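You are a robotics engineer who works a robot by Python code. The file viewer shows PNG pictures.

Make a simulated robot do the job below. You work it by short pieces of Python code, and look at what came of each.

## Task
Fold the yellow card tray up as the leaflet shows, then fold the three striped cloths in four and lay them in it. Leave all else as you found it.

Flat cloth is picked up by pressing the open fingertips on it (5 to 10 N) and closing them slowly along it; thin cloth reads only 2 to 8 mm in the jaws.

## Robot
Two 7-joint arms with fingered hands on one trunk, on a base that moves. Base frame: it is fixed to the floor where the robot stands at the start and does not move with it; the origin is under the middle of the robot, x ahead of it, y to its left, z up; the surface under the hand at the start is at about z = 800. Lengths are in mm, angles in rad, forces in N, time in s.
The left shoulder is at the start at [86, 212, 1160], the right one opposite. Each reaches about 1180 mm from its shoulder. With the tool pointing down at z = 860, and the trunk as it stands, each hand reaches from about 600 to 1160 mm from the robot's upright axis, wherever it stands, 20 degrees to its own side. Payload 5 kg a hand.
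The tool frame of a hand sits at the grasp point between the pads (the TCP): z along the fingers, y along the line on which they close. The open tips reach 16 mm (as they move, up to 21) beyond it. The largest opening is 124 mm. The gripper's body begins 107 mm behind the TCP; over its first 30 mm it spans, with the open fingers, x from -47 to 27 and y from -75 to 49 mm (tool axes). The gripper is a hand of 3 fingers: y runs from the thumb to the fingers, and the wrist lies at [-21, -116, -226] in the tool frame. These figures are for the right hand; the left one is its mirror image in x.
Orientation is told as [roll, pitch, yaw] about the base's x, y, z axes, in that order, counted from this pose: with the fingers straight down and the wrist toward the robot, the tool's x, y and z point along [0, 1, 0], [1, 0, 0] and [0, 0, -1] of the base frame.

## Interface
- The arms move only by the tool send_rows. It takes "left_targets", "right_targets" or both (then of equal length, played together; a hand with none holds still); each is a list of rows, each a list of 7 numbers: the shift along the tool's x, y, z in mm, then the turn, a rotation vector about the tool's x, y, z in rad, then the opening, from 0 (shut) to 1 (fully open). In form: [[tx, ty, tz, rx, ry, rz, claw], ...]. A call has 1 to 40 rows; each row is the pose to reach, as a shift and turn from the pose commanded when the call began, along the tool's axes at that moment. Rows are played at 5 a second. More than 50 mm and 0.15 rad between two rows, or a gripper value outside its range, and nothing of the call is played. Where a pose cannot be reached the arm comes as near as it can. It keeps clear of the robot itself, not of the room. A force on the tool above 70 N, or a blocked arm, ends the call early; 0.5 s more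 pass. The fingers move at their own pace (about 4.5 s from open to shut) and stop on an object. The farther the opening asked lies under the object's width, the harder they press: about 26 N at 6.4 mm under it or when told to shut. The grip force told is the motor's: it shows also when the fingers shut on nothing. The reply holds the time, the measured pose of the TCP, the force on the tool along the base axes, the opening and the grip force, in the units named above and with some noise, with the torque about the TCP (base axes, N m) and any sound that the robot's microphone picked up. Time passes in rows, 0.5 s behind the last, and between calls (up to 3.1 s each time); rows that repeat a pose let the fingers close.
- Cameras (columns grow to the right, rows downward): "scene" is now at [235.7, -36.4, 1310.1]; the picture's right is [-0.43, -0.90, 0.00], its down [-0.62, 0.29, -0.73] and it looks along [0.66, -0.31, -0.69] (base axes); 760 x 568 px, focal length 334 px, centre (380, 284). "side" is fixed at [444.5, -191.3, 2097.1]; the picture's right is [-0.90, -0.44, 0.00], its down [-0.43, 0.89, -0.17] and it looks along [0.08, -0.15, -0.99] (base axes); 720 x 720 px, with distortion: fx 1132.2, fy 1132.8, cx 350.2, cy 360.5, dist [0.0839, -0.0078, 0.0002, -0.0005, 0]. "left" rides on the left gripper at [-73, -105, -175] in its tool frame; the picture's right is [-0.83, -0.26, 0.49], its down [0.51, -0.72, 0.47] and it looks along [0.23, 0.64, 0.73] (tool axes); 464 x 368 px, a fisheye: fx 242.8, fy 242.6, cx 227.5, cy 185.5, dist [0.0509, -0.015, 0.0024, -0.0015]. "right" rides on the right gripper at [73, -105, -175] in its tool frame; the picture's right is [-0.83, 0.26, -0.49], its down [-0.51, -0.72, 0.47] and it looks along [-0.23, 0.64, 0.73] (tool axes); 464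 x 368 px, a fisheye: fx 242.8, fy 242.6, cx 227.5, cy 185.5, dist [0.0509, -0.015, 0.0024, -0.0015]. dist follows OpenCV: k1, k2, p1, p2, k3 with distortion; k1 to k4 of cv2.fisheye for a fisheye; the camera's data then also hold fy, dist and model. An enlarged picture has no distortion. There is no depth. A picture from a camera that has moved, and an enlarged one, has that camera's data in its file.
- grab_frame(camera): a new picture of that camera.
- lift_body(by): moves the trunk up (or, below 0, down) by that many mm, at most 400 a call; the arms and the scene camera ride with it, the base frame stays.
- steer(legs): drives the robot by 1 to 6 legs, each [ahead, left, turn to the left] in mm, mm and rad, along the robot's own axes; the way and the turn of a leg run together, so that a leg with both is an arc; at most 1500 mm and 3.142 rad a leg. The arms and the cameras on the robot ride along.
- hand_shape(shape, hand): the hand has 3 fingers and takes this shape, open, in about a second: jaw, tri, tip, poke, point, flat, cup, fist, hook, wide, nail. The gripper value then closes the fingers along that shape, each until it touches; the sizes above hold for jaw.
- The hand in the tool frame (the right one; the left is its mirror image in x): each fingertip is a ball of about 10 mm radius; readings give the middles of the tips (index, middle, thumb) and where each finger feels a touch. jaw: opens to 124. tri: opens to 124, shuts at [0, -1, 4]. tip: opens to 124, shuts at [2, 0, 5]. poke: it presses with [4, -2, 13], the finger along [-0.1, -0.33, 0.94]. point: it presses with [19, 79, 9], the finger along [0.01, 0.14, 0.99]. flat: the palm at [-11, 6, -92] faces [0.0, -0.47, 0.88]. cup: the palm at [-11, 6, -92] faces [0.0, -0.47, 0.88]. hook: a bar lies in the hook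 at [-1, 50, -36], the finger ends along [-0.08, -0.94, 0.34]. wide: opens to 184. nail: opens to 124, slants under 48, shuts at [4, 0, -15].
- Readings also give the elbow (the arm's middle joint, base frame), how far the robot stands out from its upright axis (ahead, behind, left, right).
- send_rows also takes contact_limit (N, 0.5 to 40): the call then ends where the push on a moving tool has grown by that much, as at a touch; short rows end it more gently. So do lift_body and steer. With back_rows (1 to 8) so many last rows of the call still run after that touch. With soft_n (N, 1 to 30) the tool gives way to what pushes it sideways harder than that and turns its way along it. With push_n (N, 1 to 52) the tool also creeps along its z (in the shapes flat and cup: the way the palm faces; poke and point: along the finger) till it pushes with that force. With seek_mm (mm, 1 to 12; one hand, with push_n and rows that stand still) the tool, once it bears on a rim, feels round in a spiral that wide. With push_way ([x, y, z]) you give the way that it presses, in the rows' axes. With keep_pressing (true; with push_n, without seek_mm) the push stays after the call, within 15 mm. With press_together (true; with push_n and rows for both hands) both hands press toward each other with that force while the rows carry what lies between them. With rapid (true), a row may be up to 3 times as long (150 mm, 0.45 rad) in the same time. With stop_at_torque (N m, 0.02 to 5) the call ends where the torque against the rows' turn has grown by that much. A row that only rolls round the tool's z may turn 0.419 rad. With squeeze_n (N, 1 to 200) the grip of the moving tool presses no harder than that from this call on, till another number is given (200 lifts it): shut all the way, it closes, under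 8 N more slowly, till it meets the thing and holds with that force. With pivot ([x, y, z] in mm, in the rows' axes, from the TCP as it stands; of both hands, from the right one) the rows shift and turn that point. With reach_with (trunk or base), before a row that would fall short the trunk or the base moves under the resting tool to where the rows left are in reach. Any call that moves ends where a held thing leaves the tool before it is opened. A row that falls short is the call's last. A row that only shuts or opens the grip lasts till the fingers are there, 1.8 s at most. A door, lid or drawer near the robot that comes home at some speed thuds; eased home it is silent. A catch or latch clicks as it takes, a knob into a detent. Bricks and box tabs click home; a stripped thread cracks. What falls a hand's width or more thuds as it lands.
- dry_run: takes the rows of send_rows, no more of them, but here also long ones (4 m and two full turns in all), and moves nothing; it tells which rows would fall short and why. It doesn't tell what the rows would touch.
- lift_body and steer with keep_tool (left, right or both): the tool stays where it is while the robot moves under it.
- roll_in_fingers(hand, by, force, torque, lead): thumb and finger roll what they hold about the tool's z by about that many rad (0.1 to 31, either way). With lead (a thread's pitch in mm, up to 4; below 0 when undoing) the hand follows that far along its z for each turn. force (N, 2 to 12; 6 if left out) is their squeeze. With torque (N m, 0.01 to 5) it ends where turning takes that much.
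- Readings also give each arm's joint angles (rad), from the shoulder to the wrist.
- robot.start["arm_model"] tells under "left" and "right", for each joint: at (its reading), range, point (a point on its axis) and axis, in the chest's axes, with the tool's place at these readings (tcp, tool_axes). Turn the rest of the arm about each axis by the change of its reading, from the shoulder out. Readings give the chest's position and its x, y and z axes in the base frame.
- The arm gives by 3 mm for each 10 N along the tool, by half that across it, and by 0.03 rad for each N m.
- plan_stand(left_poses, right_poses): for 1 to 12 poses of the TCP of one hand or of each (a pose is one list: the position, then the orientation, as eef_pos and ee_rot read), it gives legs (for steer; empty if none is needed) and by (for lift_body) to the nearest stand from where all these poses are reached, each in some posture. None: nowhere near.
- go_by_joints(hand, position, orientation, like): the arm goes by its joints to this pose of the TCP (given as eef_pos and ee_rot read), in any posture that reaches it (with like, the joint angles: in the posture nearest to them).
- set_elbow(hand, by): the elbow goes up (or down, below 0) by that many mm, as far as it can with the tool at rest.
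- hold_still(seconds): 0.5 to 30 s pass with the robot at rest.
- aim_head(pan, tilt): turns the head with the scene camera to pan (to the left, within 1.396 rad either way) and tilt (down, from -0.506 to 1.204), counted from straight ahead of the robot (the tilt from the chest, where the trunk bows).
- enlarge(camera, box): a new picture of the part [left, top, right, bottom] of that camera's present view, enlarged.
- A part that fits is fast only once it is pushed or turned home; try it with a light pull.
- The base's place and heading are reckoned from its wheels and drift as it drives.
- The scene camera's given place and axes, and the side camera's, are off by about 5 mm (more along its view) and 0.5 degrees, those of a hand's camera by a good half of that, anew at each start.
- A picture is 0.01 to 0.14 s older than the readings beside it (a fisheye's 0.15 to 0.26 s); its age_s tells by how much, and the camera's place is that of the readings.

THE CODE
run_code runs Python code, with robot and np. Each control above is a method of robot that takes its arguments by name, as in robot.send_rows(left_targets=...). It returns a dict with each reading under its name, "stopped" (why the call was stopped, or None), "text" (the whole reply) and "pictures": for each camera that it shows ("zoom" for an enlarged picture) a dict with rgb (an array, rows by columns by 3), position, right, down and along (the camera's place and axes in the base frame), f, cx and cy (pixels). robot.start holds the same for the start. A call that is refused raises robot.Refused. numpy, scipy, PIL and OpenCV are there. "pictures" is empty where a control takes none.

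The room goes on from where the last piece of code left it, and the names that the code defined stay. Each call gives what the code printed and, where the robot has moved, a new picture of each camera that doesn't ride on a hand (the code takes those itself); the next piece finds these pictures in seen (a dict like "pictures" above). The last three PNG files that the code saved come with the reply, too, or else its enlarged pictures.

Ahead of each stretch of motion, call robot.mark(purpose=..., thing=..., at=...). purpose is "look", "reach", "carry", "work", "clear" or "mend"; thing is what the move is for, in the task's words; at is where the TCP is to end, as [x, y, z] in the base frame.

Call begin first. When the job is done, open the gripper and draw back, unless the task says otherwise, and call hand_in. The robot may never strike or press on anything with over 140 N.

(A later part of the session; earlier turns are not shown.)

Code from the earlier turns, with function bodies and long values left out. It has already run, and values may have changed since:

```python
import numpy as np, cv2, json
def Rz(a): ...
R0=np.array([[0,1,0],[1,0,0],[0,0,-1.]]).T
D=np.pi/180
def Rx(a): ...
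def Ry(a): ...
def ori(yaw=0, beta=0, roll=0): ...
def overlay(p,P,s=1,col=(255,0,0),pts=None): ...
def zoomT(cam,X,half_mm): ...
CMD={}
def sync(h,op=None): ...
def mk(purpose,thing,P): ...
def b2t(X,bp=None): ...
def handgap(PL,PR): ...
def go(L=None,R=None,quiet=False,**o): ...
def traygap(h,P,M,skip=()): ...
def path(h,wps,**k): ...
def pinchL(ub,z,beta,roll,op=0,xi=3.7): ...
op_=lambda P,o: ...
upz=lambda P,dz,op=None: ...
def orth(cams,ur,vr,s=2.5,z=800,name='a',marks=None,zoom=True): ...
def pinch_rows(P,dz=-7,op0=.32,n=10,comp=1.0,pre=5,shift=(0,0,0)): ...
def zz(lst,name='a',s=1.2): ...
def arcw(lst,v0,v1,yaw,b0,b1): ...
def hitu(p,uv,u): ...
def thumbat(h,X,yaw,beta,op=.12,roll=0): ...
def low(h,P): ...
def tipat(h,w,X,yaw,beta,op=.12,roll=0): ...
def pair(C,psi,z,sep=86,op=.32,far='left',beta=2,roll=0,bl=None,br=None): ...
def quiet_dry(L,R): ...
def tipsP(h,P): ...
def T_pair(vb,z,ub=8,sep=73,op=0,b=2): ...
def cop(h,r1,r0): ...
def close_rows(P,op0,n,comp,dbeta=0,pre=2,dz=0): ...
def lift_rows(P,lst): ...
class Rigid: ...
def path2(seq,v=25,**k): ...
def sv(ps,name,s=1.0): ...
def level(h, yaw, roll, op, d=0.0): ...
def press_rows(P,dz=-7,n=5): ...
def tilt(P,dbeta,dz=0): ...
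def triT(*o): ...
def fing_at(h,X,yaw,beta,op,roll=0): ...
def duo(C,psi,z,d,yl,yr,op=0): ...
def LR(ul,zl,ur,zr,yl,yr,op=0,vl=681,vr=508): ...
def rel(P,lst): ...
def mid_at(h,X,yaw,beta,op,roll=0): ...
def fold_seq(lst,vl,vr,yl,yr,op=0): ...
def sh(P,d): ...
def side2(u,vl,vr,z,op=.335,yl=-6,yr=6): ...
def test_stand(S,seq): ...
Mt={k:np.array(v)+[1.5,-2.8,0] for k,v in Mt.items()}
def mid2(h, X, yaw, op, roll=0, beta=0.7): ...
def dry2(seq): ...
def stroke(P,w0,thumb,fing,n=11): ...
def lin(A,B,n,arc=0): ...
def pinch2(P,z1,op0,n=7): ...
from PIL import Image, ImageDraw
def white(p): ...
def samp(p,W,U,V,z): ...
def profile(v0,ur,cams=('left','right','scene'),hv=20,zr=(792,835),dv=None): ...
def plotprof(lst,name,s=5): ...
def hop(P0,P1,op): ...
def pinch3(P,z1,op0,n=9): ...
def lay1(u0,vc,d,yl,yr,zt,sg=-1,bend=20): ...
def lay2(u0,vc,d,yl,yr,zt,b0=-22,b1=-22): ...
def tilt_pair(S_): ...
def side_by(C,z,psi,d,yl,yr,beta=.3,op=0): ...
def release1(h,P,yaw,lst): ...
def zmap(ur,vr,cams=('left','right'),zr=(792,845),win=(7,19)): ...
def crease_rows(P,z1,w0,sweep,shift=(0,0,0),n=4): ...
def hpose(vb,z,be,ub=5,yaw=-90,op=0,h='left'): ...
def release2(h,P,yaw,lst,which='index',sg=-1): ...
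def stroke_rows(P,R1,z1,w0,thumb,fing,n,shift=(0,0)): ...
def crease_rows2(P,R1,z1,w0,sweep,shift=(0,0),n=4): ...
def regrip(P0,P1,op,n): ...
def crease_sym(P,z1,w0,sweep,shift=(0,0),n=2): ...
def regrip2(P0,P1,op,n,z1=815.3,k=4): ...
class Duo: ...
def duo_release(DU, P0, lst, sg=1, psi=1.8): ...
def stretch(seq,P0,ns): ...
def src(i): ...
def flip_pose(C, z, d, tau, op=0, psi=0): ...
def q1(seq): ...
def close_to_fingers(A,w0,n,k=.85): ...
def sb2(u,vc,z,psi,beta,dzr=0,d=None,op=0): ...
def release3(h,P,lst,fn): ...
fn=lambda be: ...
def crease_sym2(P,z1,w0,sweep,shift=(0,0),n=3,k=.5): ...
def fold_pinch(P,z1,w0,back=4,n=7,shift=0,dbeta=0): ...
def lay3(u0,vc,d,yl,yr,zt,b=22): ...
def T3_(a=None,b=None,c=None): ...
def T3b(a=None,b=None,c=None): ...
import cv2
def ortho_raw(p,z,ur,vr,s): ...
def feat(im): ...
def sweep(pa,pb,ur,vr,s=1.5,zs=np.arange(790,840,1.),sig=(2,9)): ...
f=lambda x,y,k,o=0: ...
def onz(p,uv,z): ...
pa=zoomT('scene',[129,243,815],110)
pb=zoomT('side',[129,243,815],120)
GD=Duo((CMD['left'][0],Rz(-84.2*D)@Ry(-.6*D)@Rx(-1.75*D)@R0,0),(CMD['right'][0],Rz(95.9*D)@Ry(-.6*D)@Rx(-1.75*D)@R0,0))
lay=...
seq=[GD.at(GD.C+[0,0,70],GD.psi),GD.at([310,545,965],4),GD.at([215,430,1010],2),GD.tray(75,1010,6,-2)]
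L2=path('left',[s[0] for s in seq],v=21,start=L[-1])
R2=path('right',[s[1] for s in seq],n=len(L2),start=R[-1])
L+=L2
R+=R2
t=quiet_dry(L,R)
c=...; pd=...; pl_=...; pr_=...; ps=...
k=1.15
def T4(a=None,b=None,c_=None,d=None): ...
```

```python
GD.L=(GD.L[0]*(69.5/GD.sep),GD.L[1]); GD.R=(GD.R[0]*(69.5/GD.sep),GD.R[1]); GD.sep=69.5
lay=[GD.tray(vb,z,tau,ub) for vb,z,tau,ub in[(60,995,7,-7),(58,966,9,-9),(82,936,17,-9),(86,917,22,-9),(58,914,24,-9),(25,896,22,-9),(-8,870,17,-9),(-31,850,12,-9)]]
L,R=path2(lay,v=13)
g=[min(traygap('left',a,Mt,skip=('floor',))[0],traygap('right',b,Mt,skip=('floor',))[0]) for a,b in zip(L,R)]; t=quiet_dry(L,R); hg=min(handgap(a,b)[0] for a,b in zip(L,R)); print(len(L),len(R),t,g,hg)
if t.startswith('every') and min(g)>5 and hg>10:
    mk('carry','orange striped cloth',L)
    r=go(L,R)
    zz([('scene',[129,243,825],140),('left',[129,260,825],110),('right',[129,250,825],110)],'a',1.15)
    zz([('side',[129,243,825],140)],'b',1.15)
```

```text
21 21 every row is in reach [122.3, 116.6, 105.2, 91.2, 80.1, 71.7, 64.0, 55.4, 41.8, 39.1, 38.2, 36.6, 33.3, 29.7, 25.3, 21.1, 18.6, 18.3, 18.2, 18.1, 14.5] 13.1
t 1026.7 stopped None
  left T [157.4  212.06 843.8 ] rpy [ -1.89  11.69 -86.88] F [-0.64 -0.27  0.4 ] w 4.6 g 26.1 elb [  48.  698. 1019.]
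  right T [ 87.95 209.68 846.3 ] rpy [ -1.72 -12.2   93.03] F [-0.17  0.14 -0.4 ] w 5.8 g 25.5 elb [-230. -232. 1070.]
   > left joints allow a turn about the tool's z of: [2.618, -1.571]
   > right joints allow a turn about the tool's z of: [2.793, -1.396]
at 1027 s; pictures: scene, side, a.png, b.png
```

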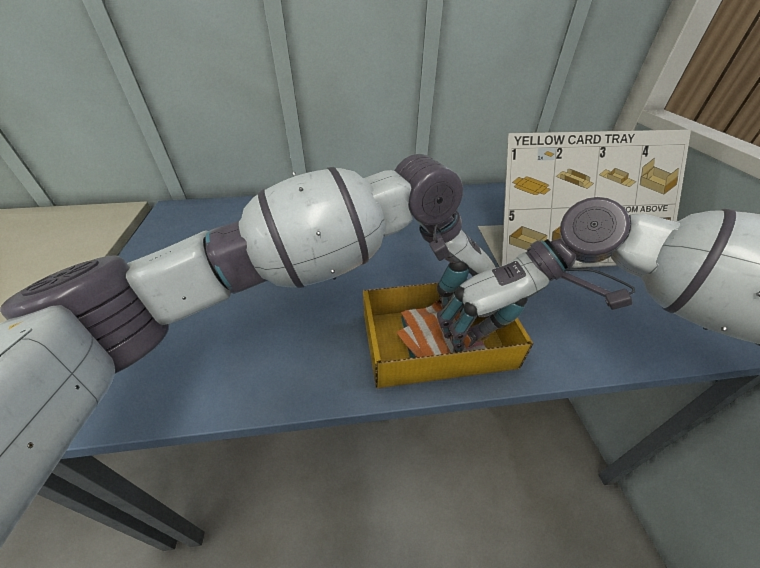

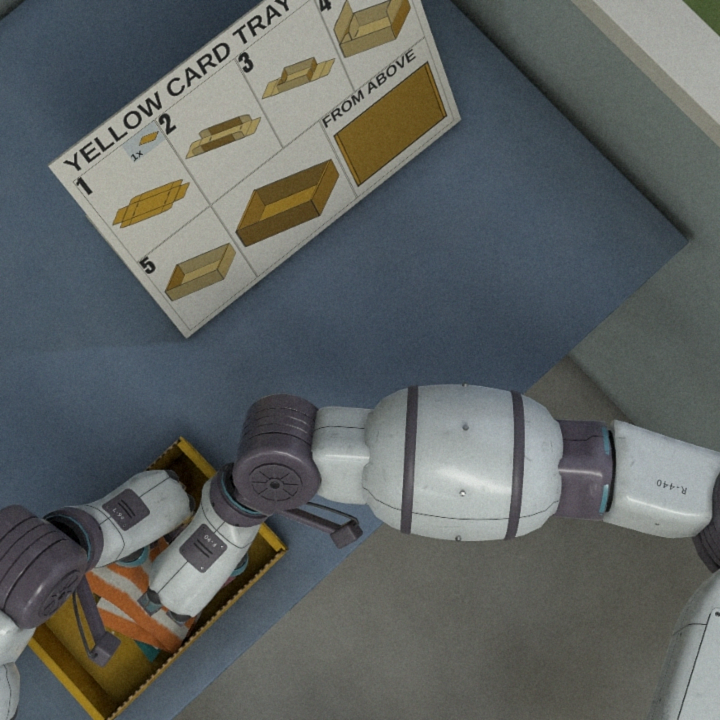

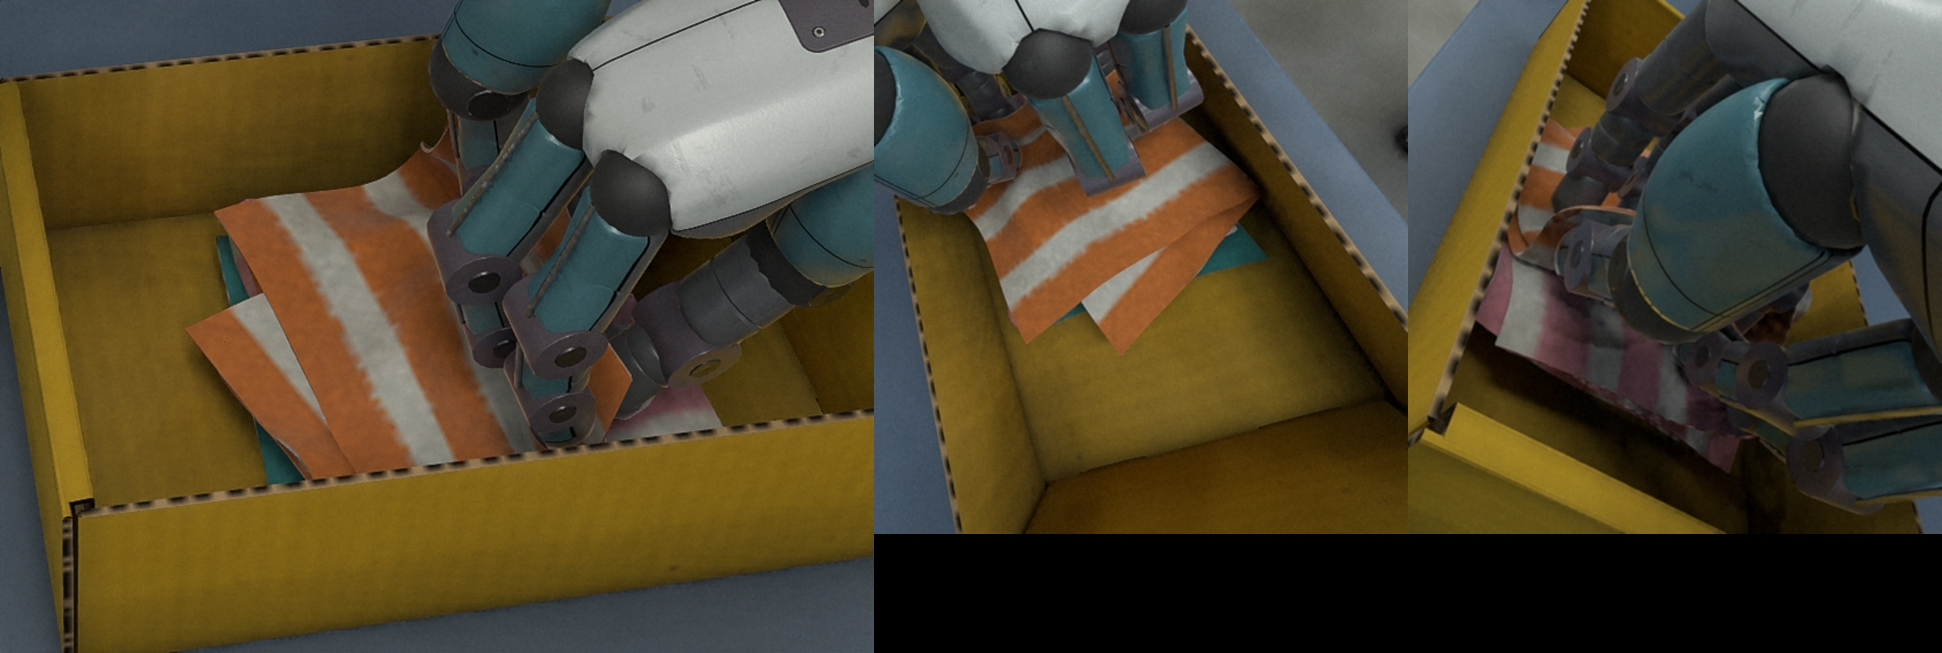

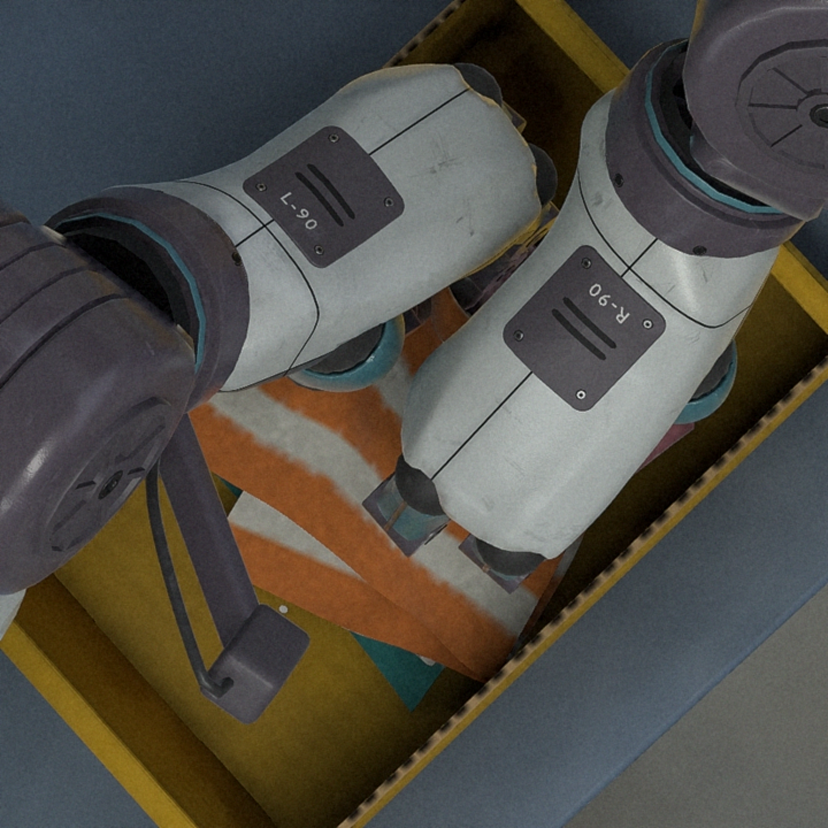

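```python
orth(['scene','left','side'],(30,230),(160,370),s=3.0,z=825,name='b')
ps=zoomT('scene',[129,270,825],100); pl_=zoomT('left',[129,275,825],90); pr_=zoomT('right',[100,240,825],90); pd=zoomT('side',[120,270,825],100)
Image.fromarray(np.hstack([overlay(pl_,{},2),overlay(pr_,{},2)])).save('a.png')
Image.fromarray(np.hstack([np.pad(overlay(ps,{},1.25),((0,190),(0,0),(0,0))),overlay(pd,{},1.25)])).save('c.png')
```

```text
at 1027 s; pictures: b.png, a.png, c.png
```

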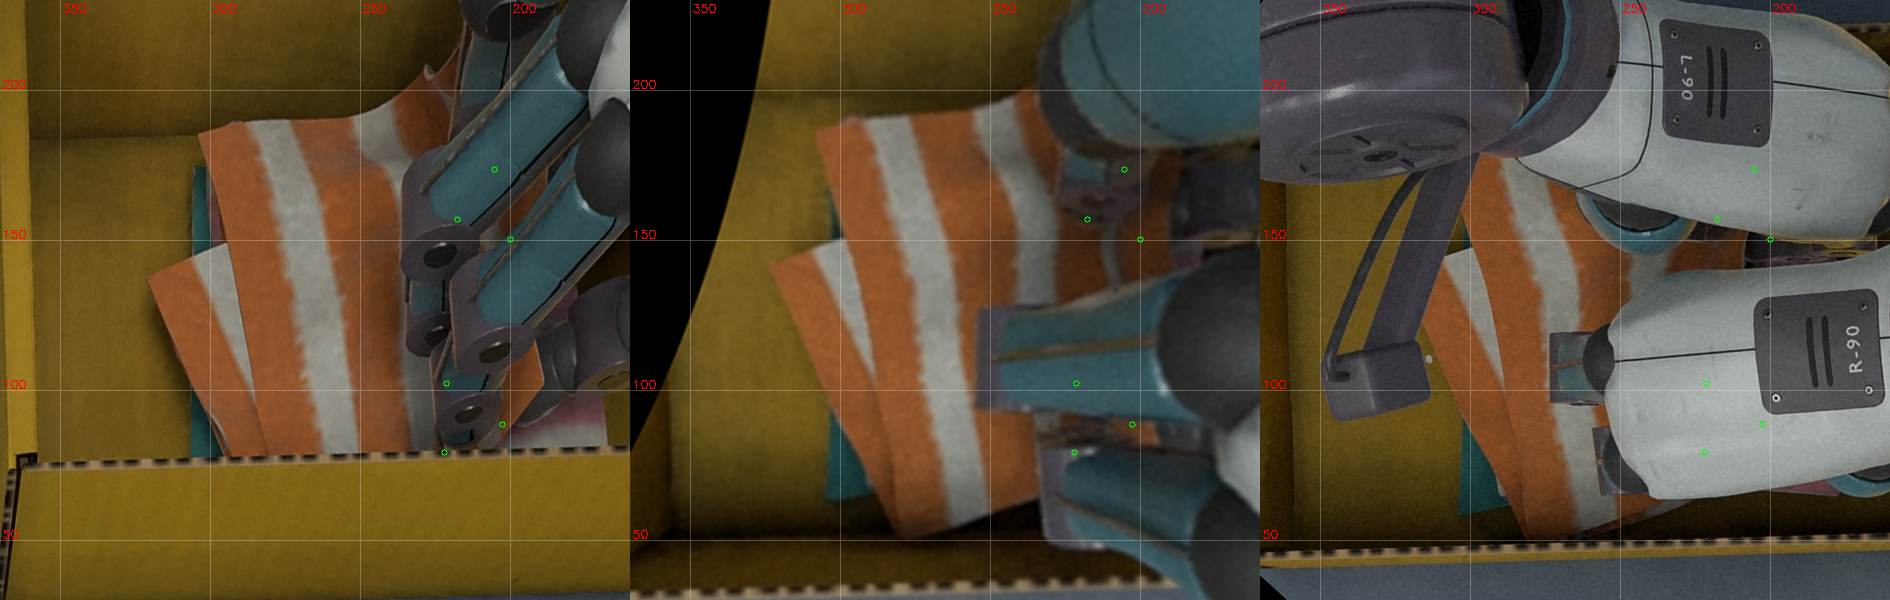

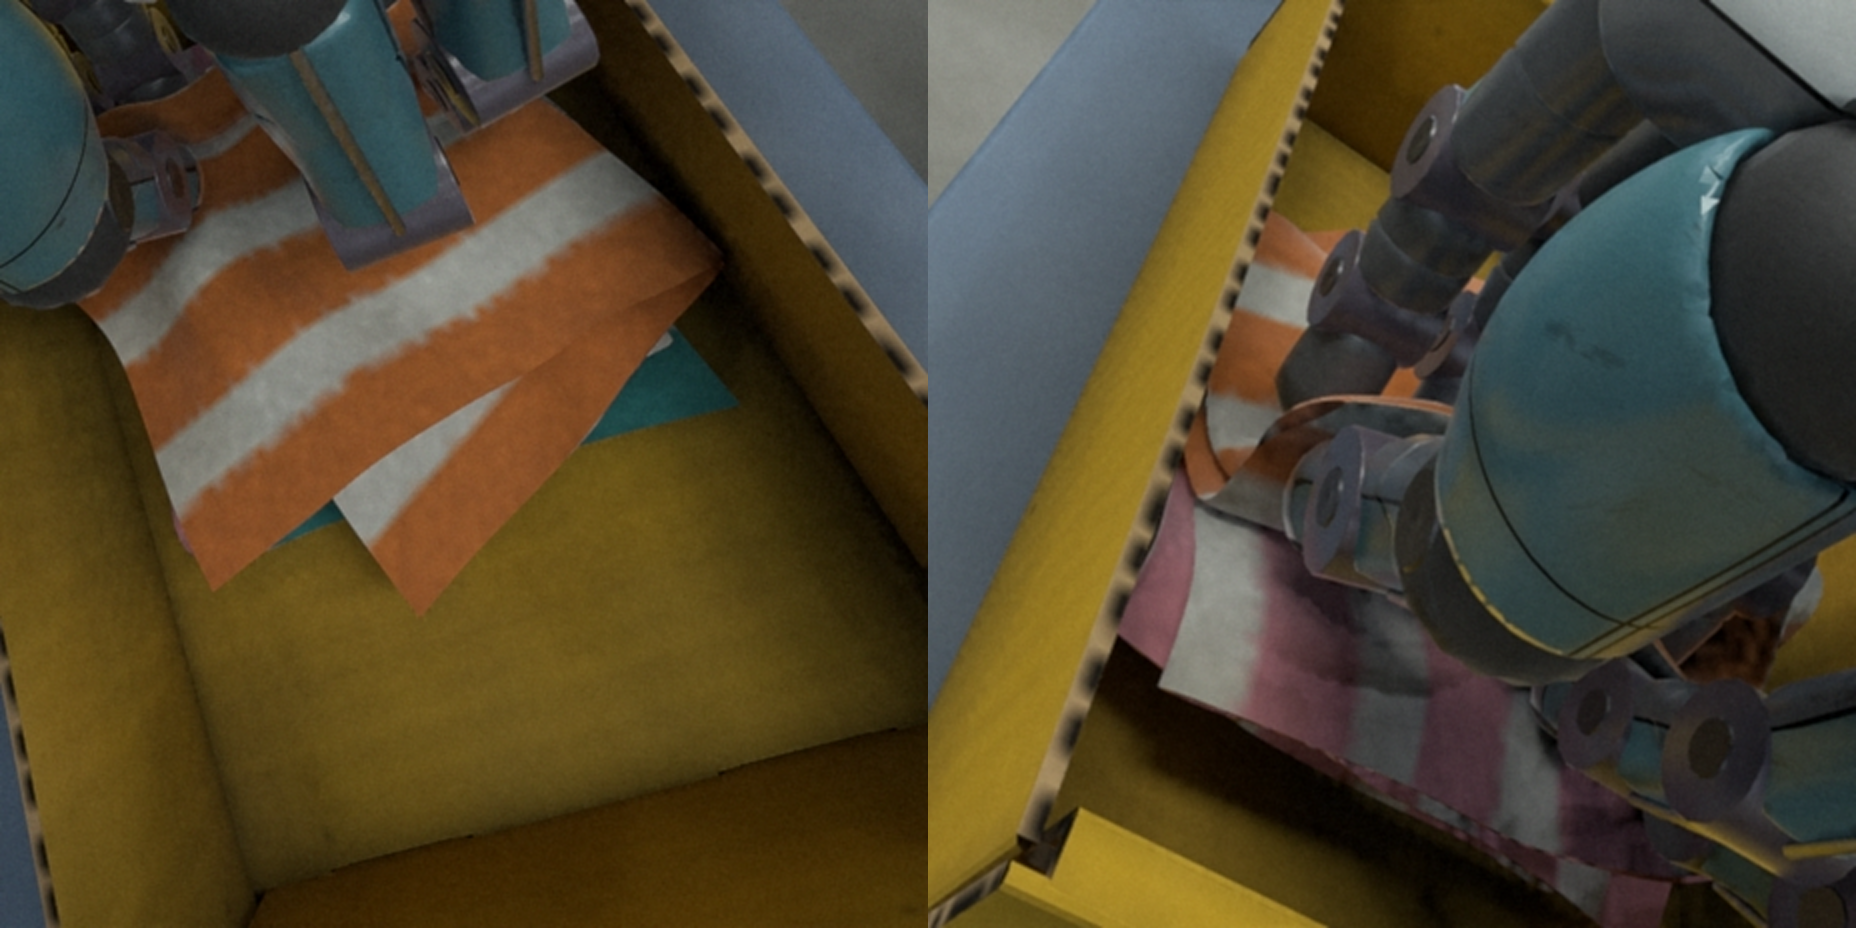

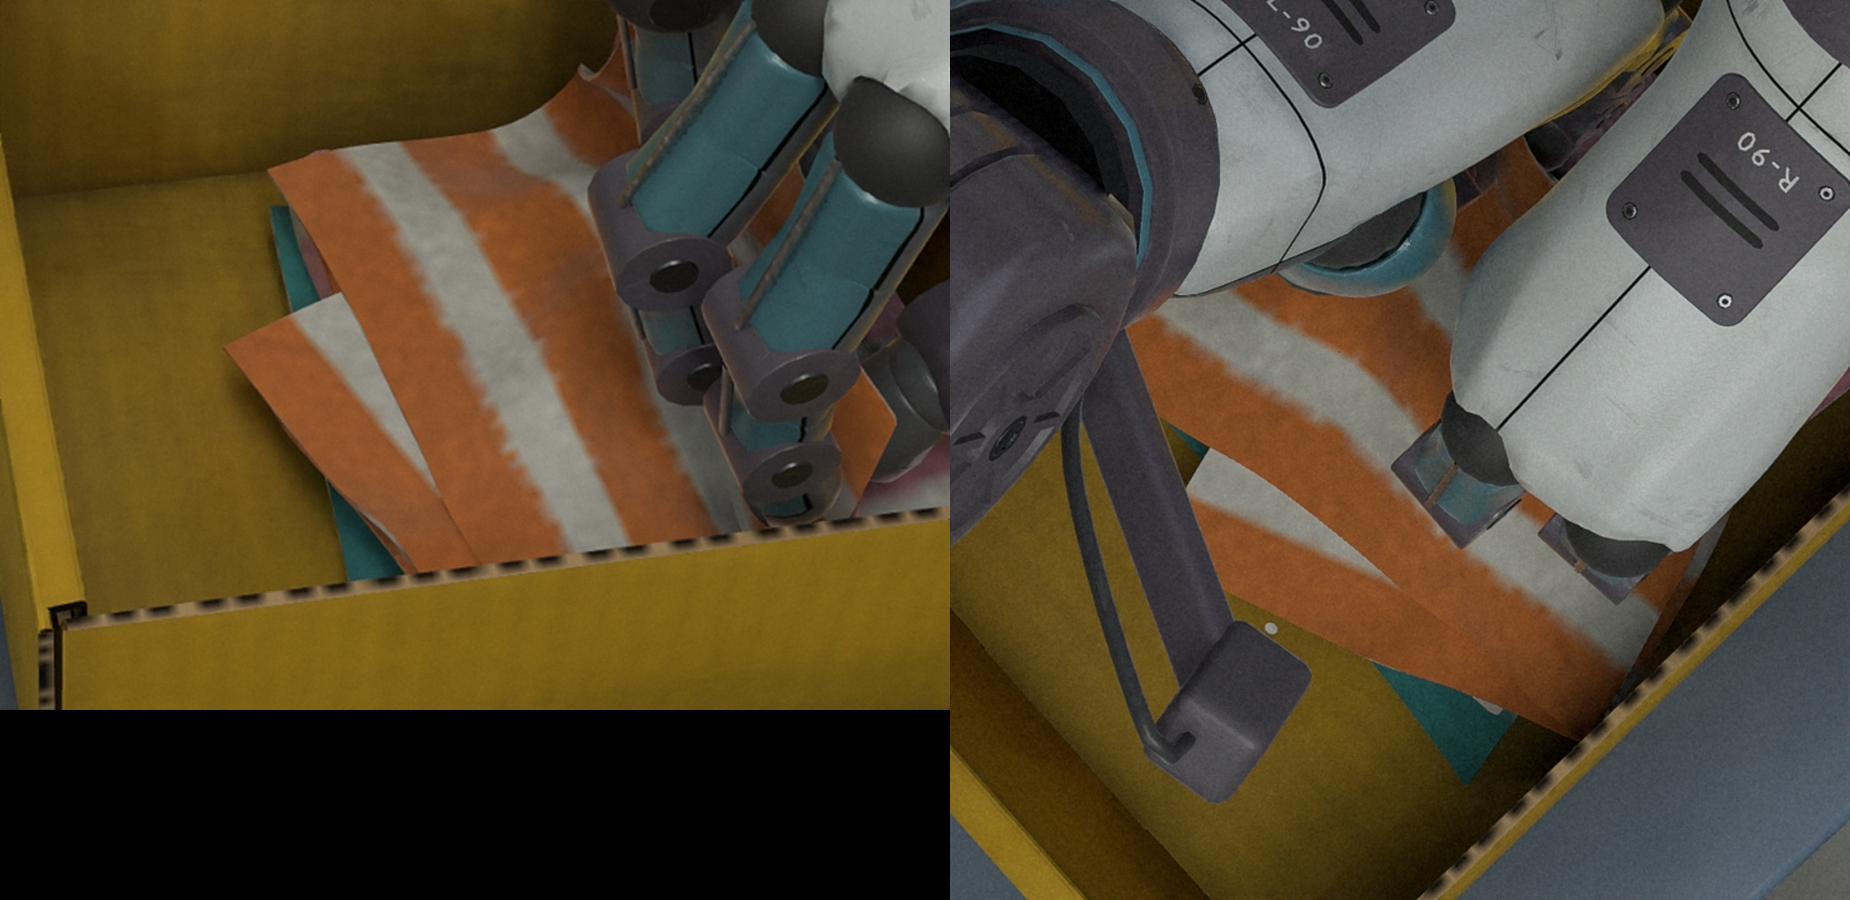

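```python
up=[GD.tray(vb,z,tau,ub) for vb,z,tau,ub in[(-12,878,12,-9),(15,915,10,-9),(35,960,5,-9),(50,1005,0,-5)]]+[GD.at([210,400,1035],1),GD.at([345,540,1075],0)]
L,R=path2(up,v=20)
g=[min(traygap('left',a,Mt,skip=('floor',))[0],traygap('right',b,Mt,skip=('floor',))[0]) for a,b in zip(L,R)]; t=quiet_dry(L,R); hg=min(handgap(a,b)[0] for a,b in zip(L,R)); print(len(L),len(R),t,min(g),hg)
if t.startswith('every') and min(g)>5 and hg>10:
    mk('mend','orange striped cloth',L)
    r=go(L,R)
    c=(CMD['left'][0]+CMD['right'][0])/2-[0,0,60]
    zz([('scene',c,130),('left',c,110),('right',c,110)],'a',1.15)
    zz([('scene',[129,243,815],140),('side',[129,243,815],140)],'b',1.15)
```

```text
28 28 every row is in reach 18.1 13.6
t 1032.8 stopped None
  left T [ 381.64  539.9  1068.4 ] rpy [ -2.29  -0.52 -88.6 ] F [-0.64 -0.27  0.1 ] w 4.9 g 25.8 elb [  32.  823. 1127.]
  right T [ 311.67  540.78 1067.9 ] rpy [-1.6  -0.11 91.6 ] F [-0.3  0.2 -0.9] w 5.8 g 26.4 elb [  62.   96. 1165.]
   > left joints allow a turn about the tool's z of: [0.698, -1.571]
   > right joints allow a turn about the tool's z of: [1.92, -1.222]
Traceback (most recent call last):
  File "code430", line 9, in <module>
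    zz([('scene',c,130),('left',c,110),('right',c,110)],'a',1.15)
    ~~^^^^^^^^^^^^^^^^^^^^^^^^^^^^^^^^^^^^^^^^^^^^^^^^^^^^^^^^^^^
  File "code164", line 2, in zz
    ims=[overlay(zoomT(c,X,h),{},s) for c,X,h in lst]; H=max(i.shape[0] for i in ims)
         ~~~~~~~^^^^^^^^^^^^^^^^^^^
  File "code14", line 33, in overlay
    im=np.ascontiguousarray(up(p['rgb'],s) if s!=1 else p['rgb'].copy())
                            ~~^^^^^^^^^^^^
TypeError: 'list' object is not callable
at 1033 s; pictures: scene, side, 2984_zoom.png
```

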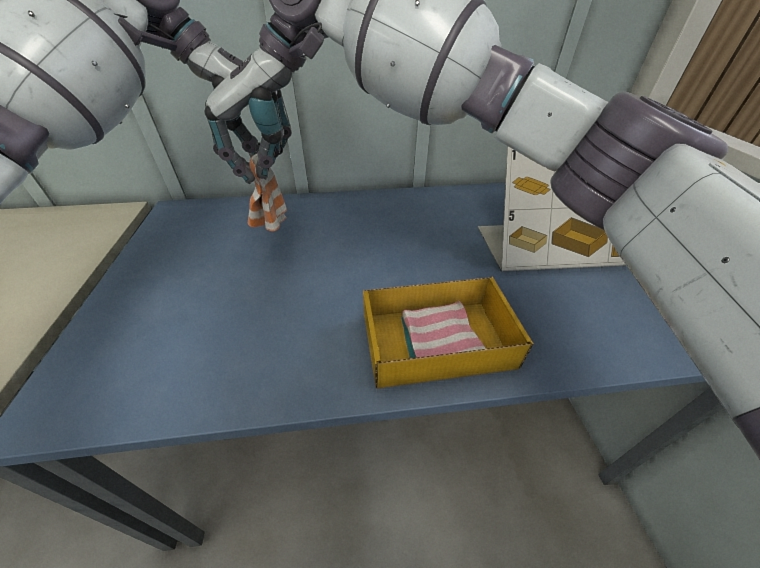

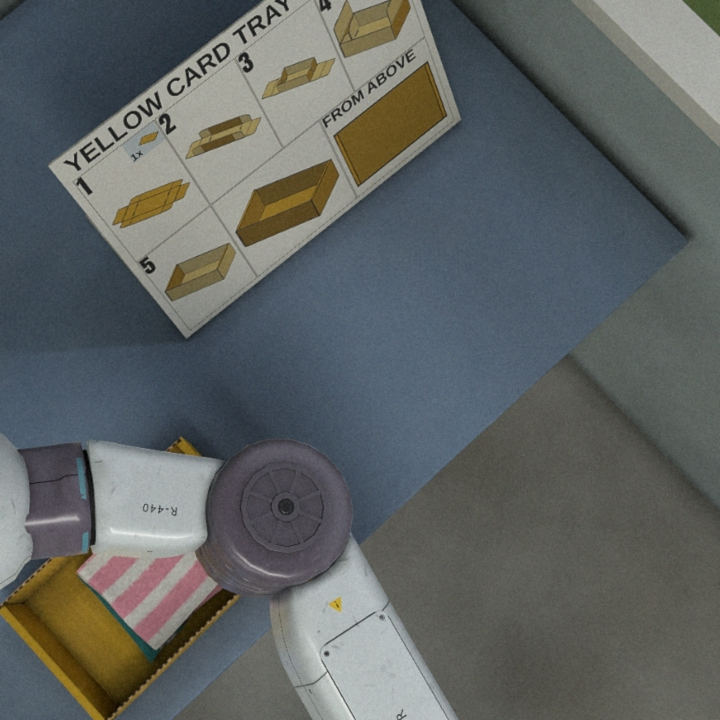

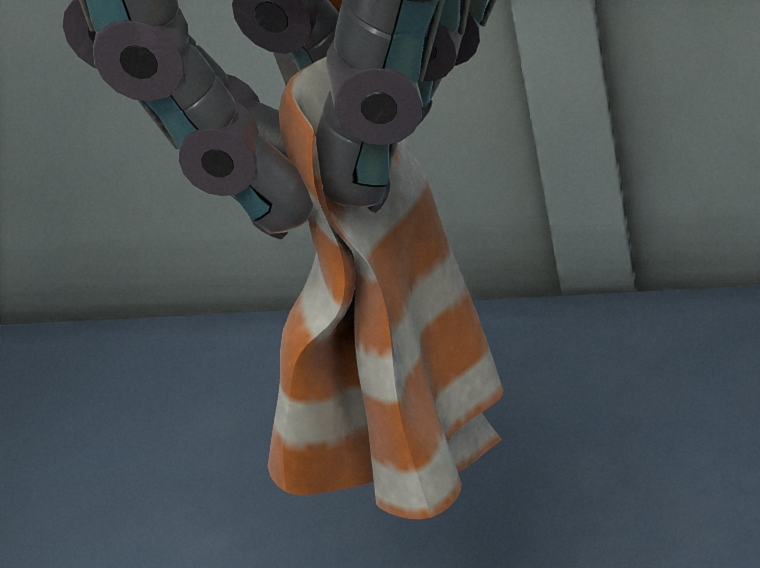

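```python
def up(a,s): return cv2.resize(np.ascontiguousarray(a),None,fx=s,fy=s,interpolation=cv2.INTER_CUBIC)
zz([('scene',c,130),('left',c,110),('right',c,110)],'a',1.15)
zz([('scene',[129,243,815],120),('side',[129,243,815],140)],'b',1.15)
orth(['scene','side'],(30,230),(100,390),s=3.0,z=815,name='c')
```

```text
at 1033 s; pictures: a.png, b.png, c.png
```

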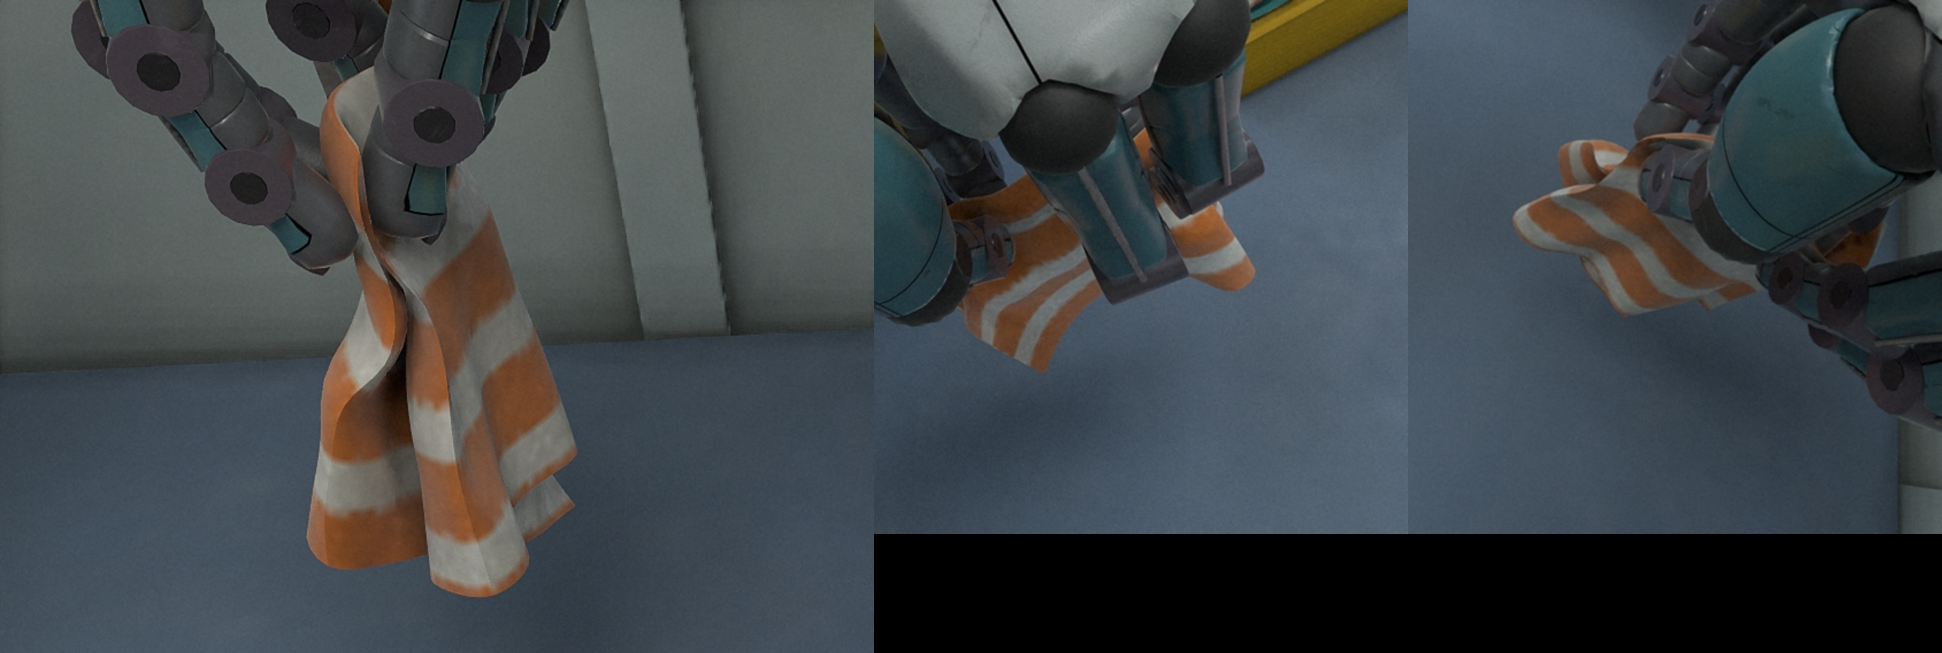

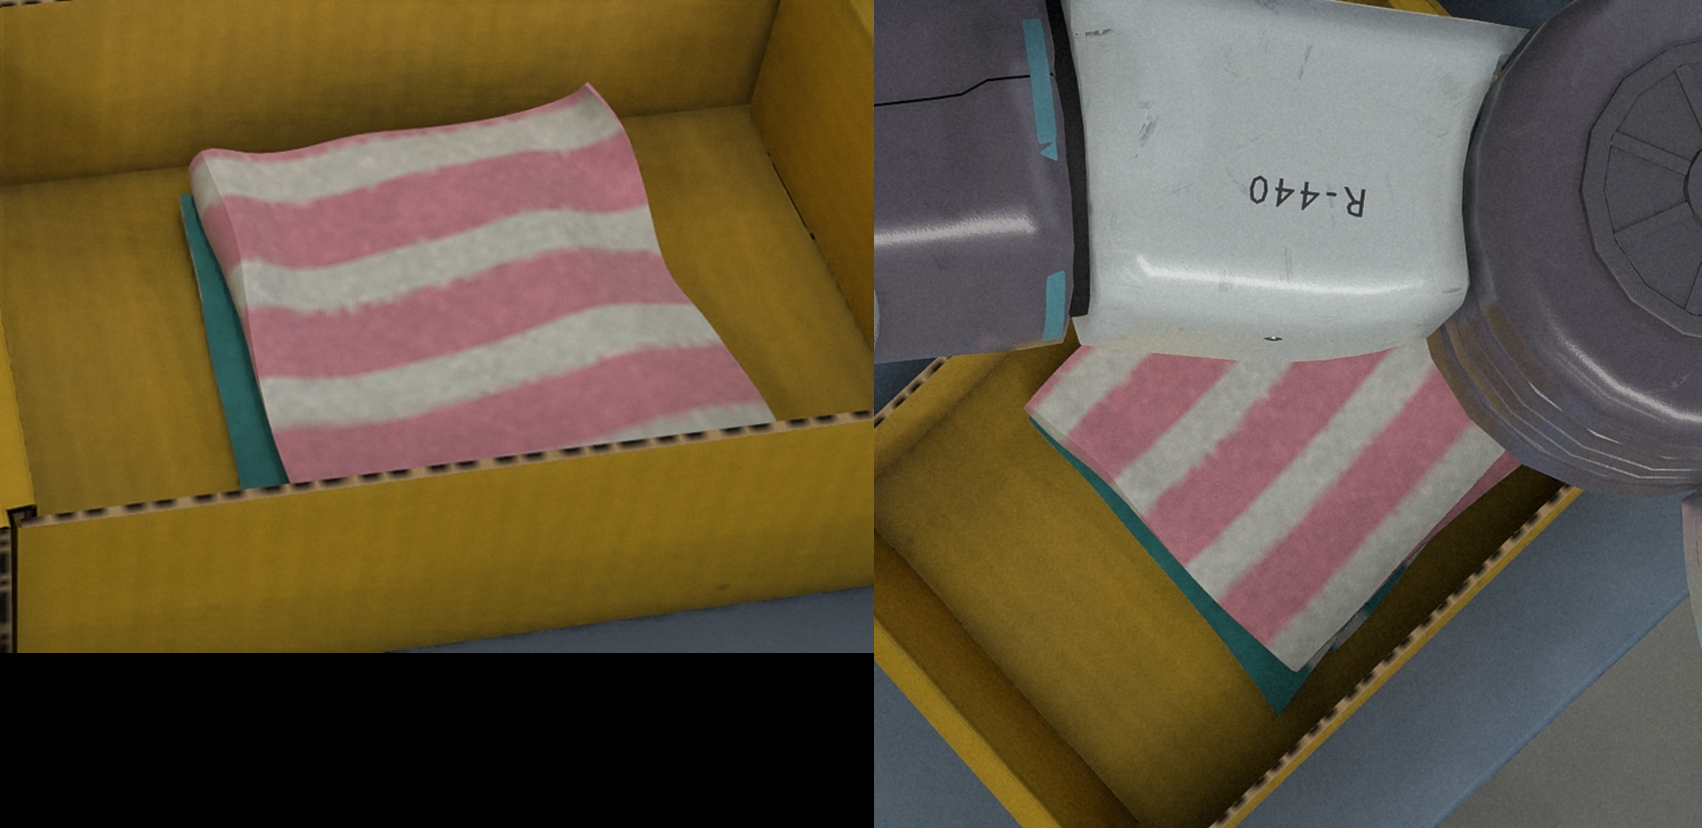

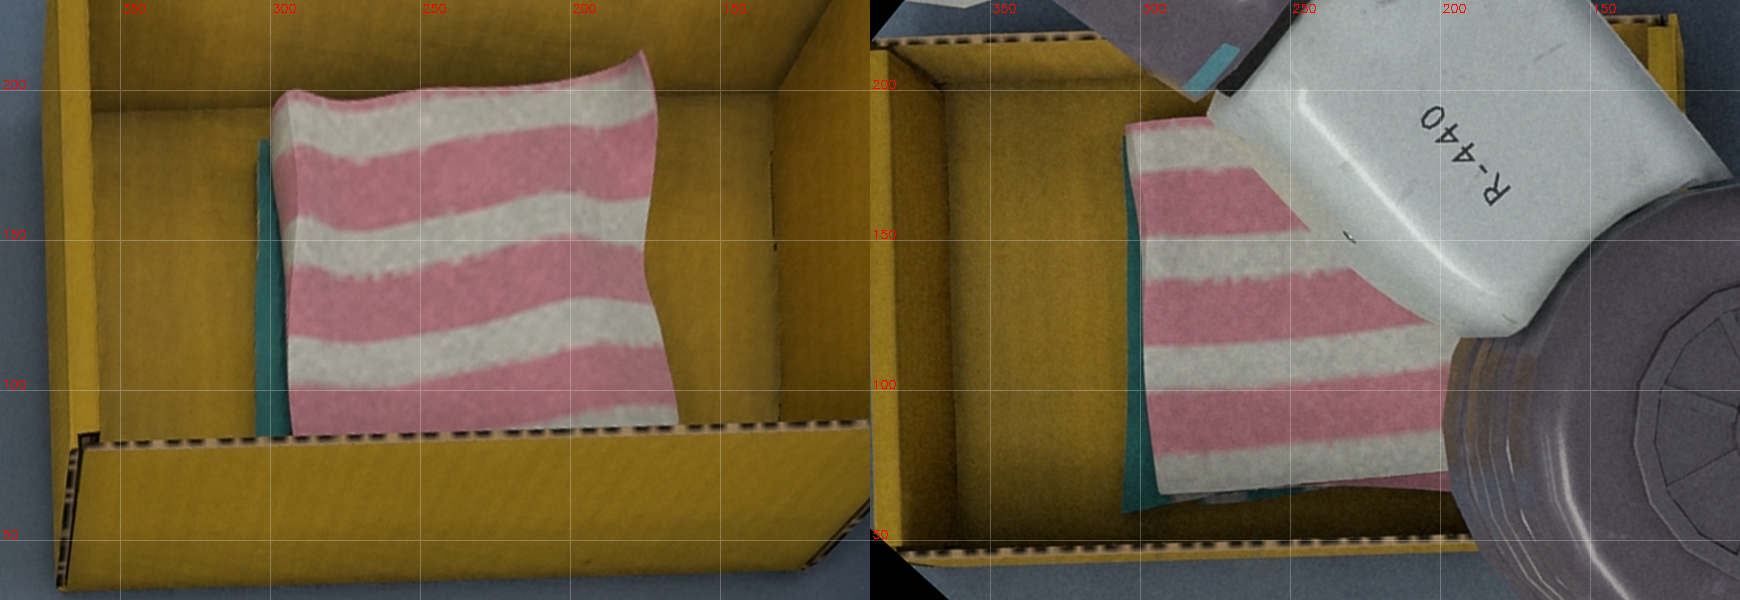

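```python
PL,PR=CMD['left'],CMD['right']
R=[op_(PR,.12),op_(PR,.2),(PR[0]+[-6,0,4],PR[1],.24),(PR[0]+[-22,0,10],PR[1],.25)]; L=[PL]*4
seq=[((np.array([395,555,1078.]),ori(-82,0,-1),0),(np.array([268,500,1078.]),ori(84,.5,0),.24)),
     ((np.array([395,590,1085.]),ori(-50,0,0),0),(np.array([300,410,1020.]),ori(50,.5,0),.22)),
     ((np.array([385,610,1085.]),ori(-8,0,0),0),(np.array([365,375,930.]),ori(8,.5,0),.21))]
L2=path('left',[s[0] for s in seq],v=20,start=L[-1]); R2=path('right',[s[1] for s in seq],n=len(L2),start=R[-1])
if len(R2)!=len(L2): L2=path('left',[s[0] for s in seq],n=len(R2),start=L[-1])
L+=L2; R+=R2
g=[handgap(a,b)[0] for a,b in zip(L,R)]; t=quiet_dry(L,R); print(len(L),len(R),np.round(g),t)
if t.startswith('every') and min(g)>10:
    mk('mend','orange striped cloth',L)
    r=go(L,R)
    c=np.array([385,600,980.])
    zz([('scene',c,190),('left',c,140),('right',c,150)],'a',1.15)
```

```text
19 19 [ 14.  14.  20.  36.  49.  66.  74.  72.  77.  90. 106. 122. 139. 153. 166. 166. 153. 144. 141.] every row is in reach
t 1038.7 stopped None
  left T [ 387.15  609.24 1078.7 ] rpy [ 0.29  0.29 -7.98] F [-0.45  0.03  0.  ] w 4.6 g 25.7 elb [ -28.  924. 1143.]
  right T [366.45 374.87 924.3 ] rpy [-0.17 -0.11  8.  ] F [-0.54 -0.01 -0.7 ] w 27.5 g 0.1 elb [  11.  -32. 1134.]
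   > left joints allow a turn about the tool's z of: [2.094, -2.443]
   > right joints allow a turn about the tool's z of: [2.443, -3.316]
at 1040 s; pictures: scene, side, a.png
```

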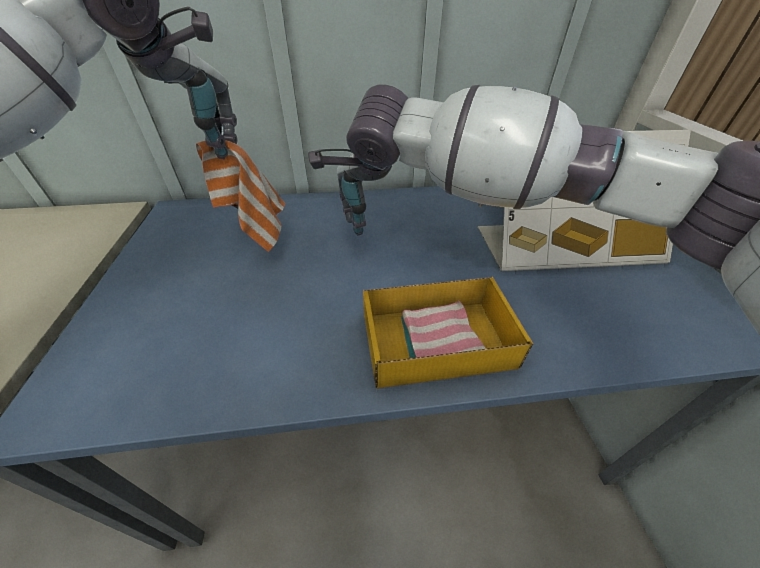

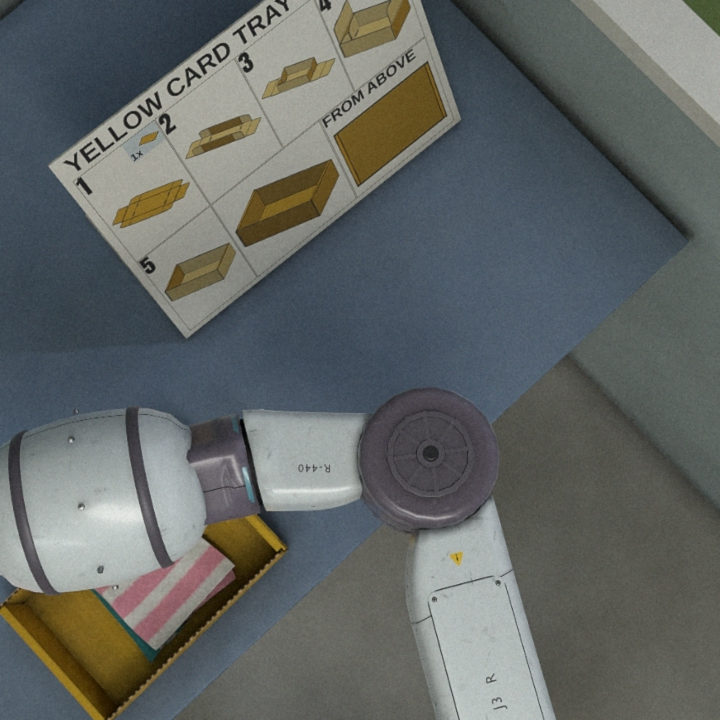

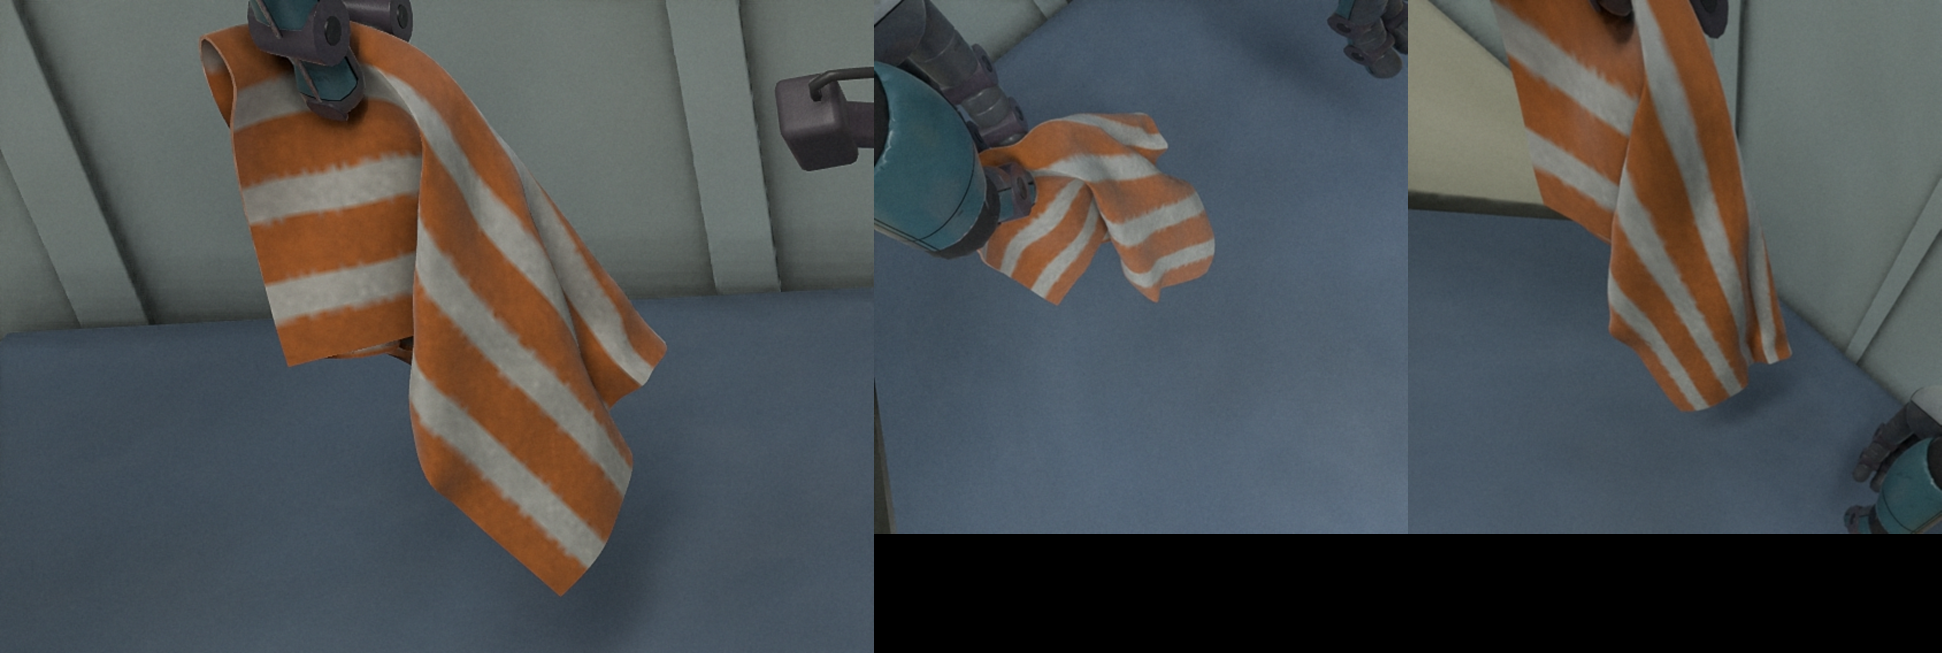

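```python
sync('left',0); sync('right',.21)
c=np.array([385,560,930.])
ps=zoomT('scene',c,150); pl_=zoomT('left',[390,570,930],130); pr_=zoomT('right',[385,570,940],140)
Image.fromarray(overlay(ps,{},1.6)).save('a.png')
Image.fromarray(np.hstack([overlay(pl_,{},2),overlay(pr_,{},2)])).save('b.png')
```

```text
at 1040 s; pictures: a.png, b.png
```

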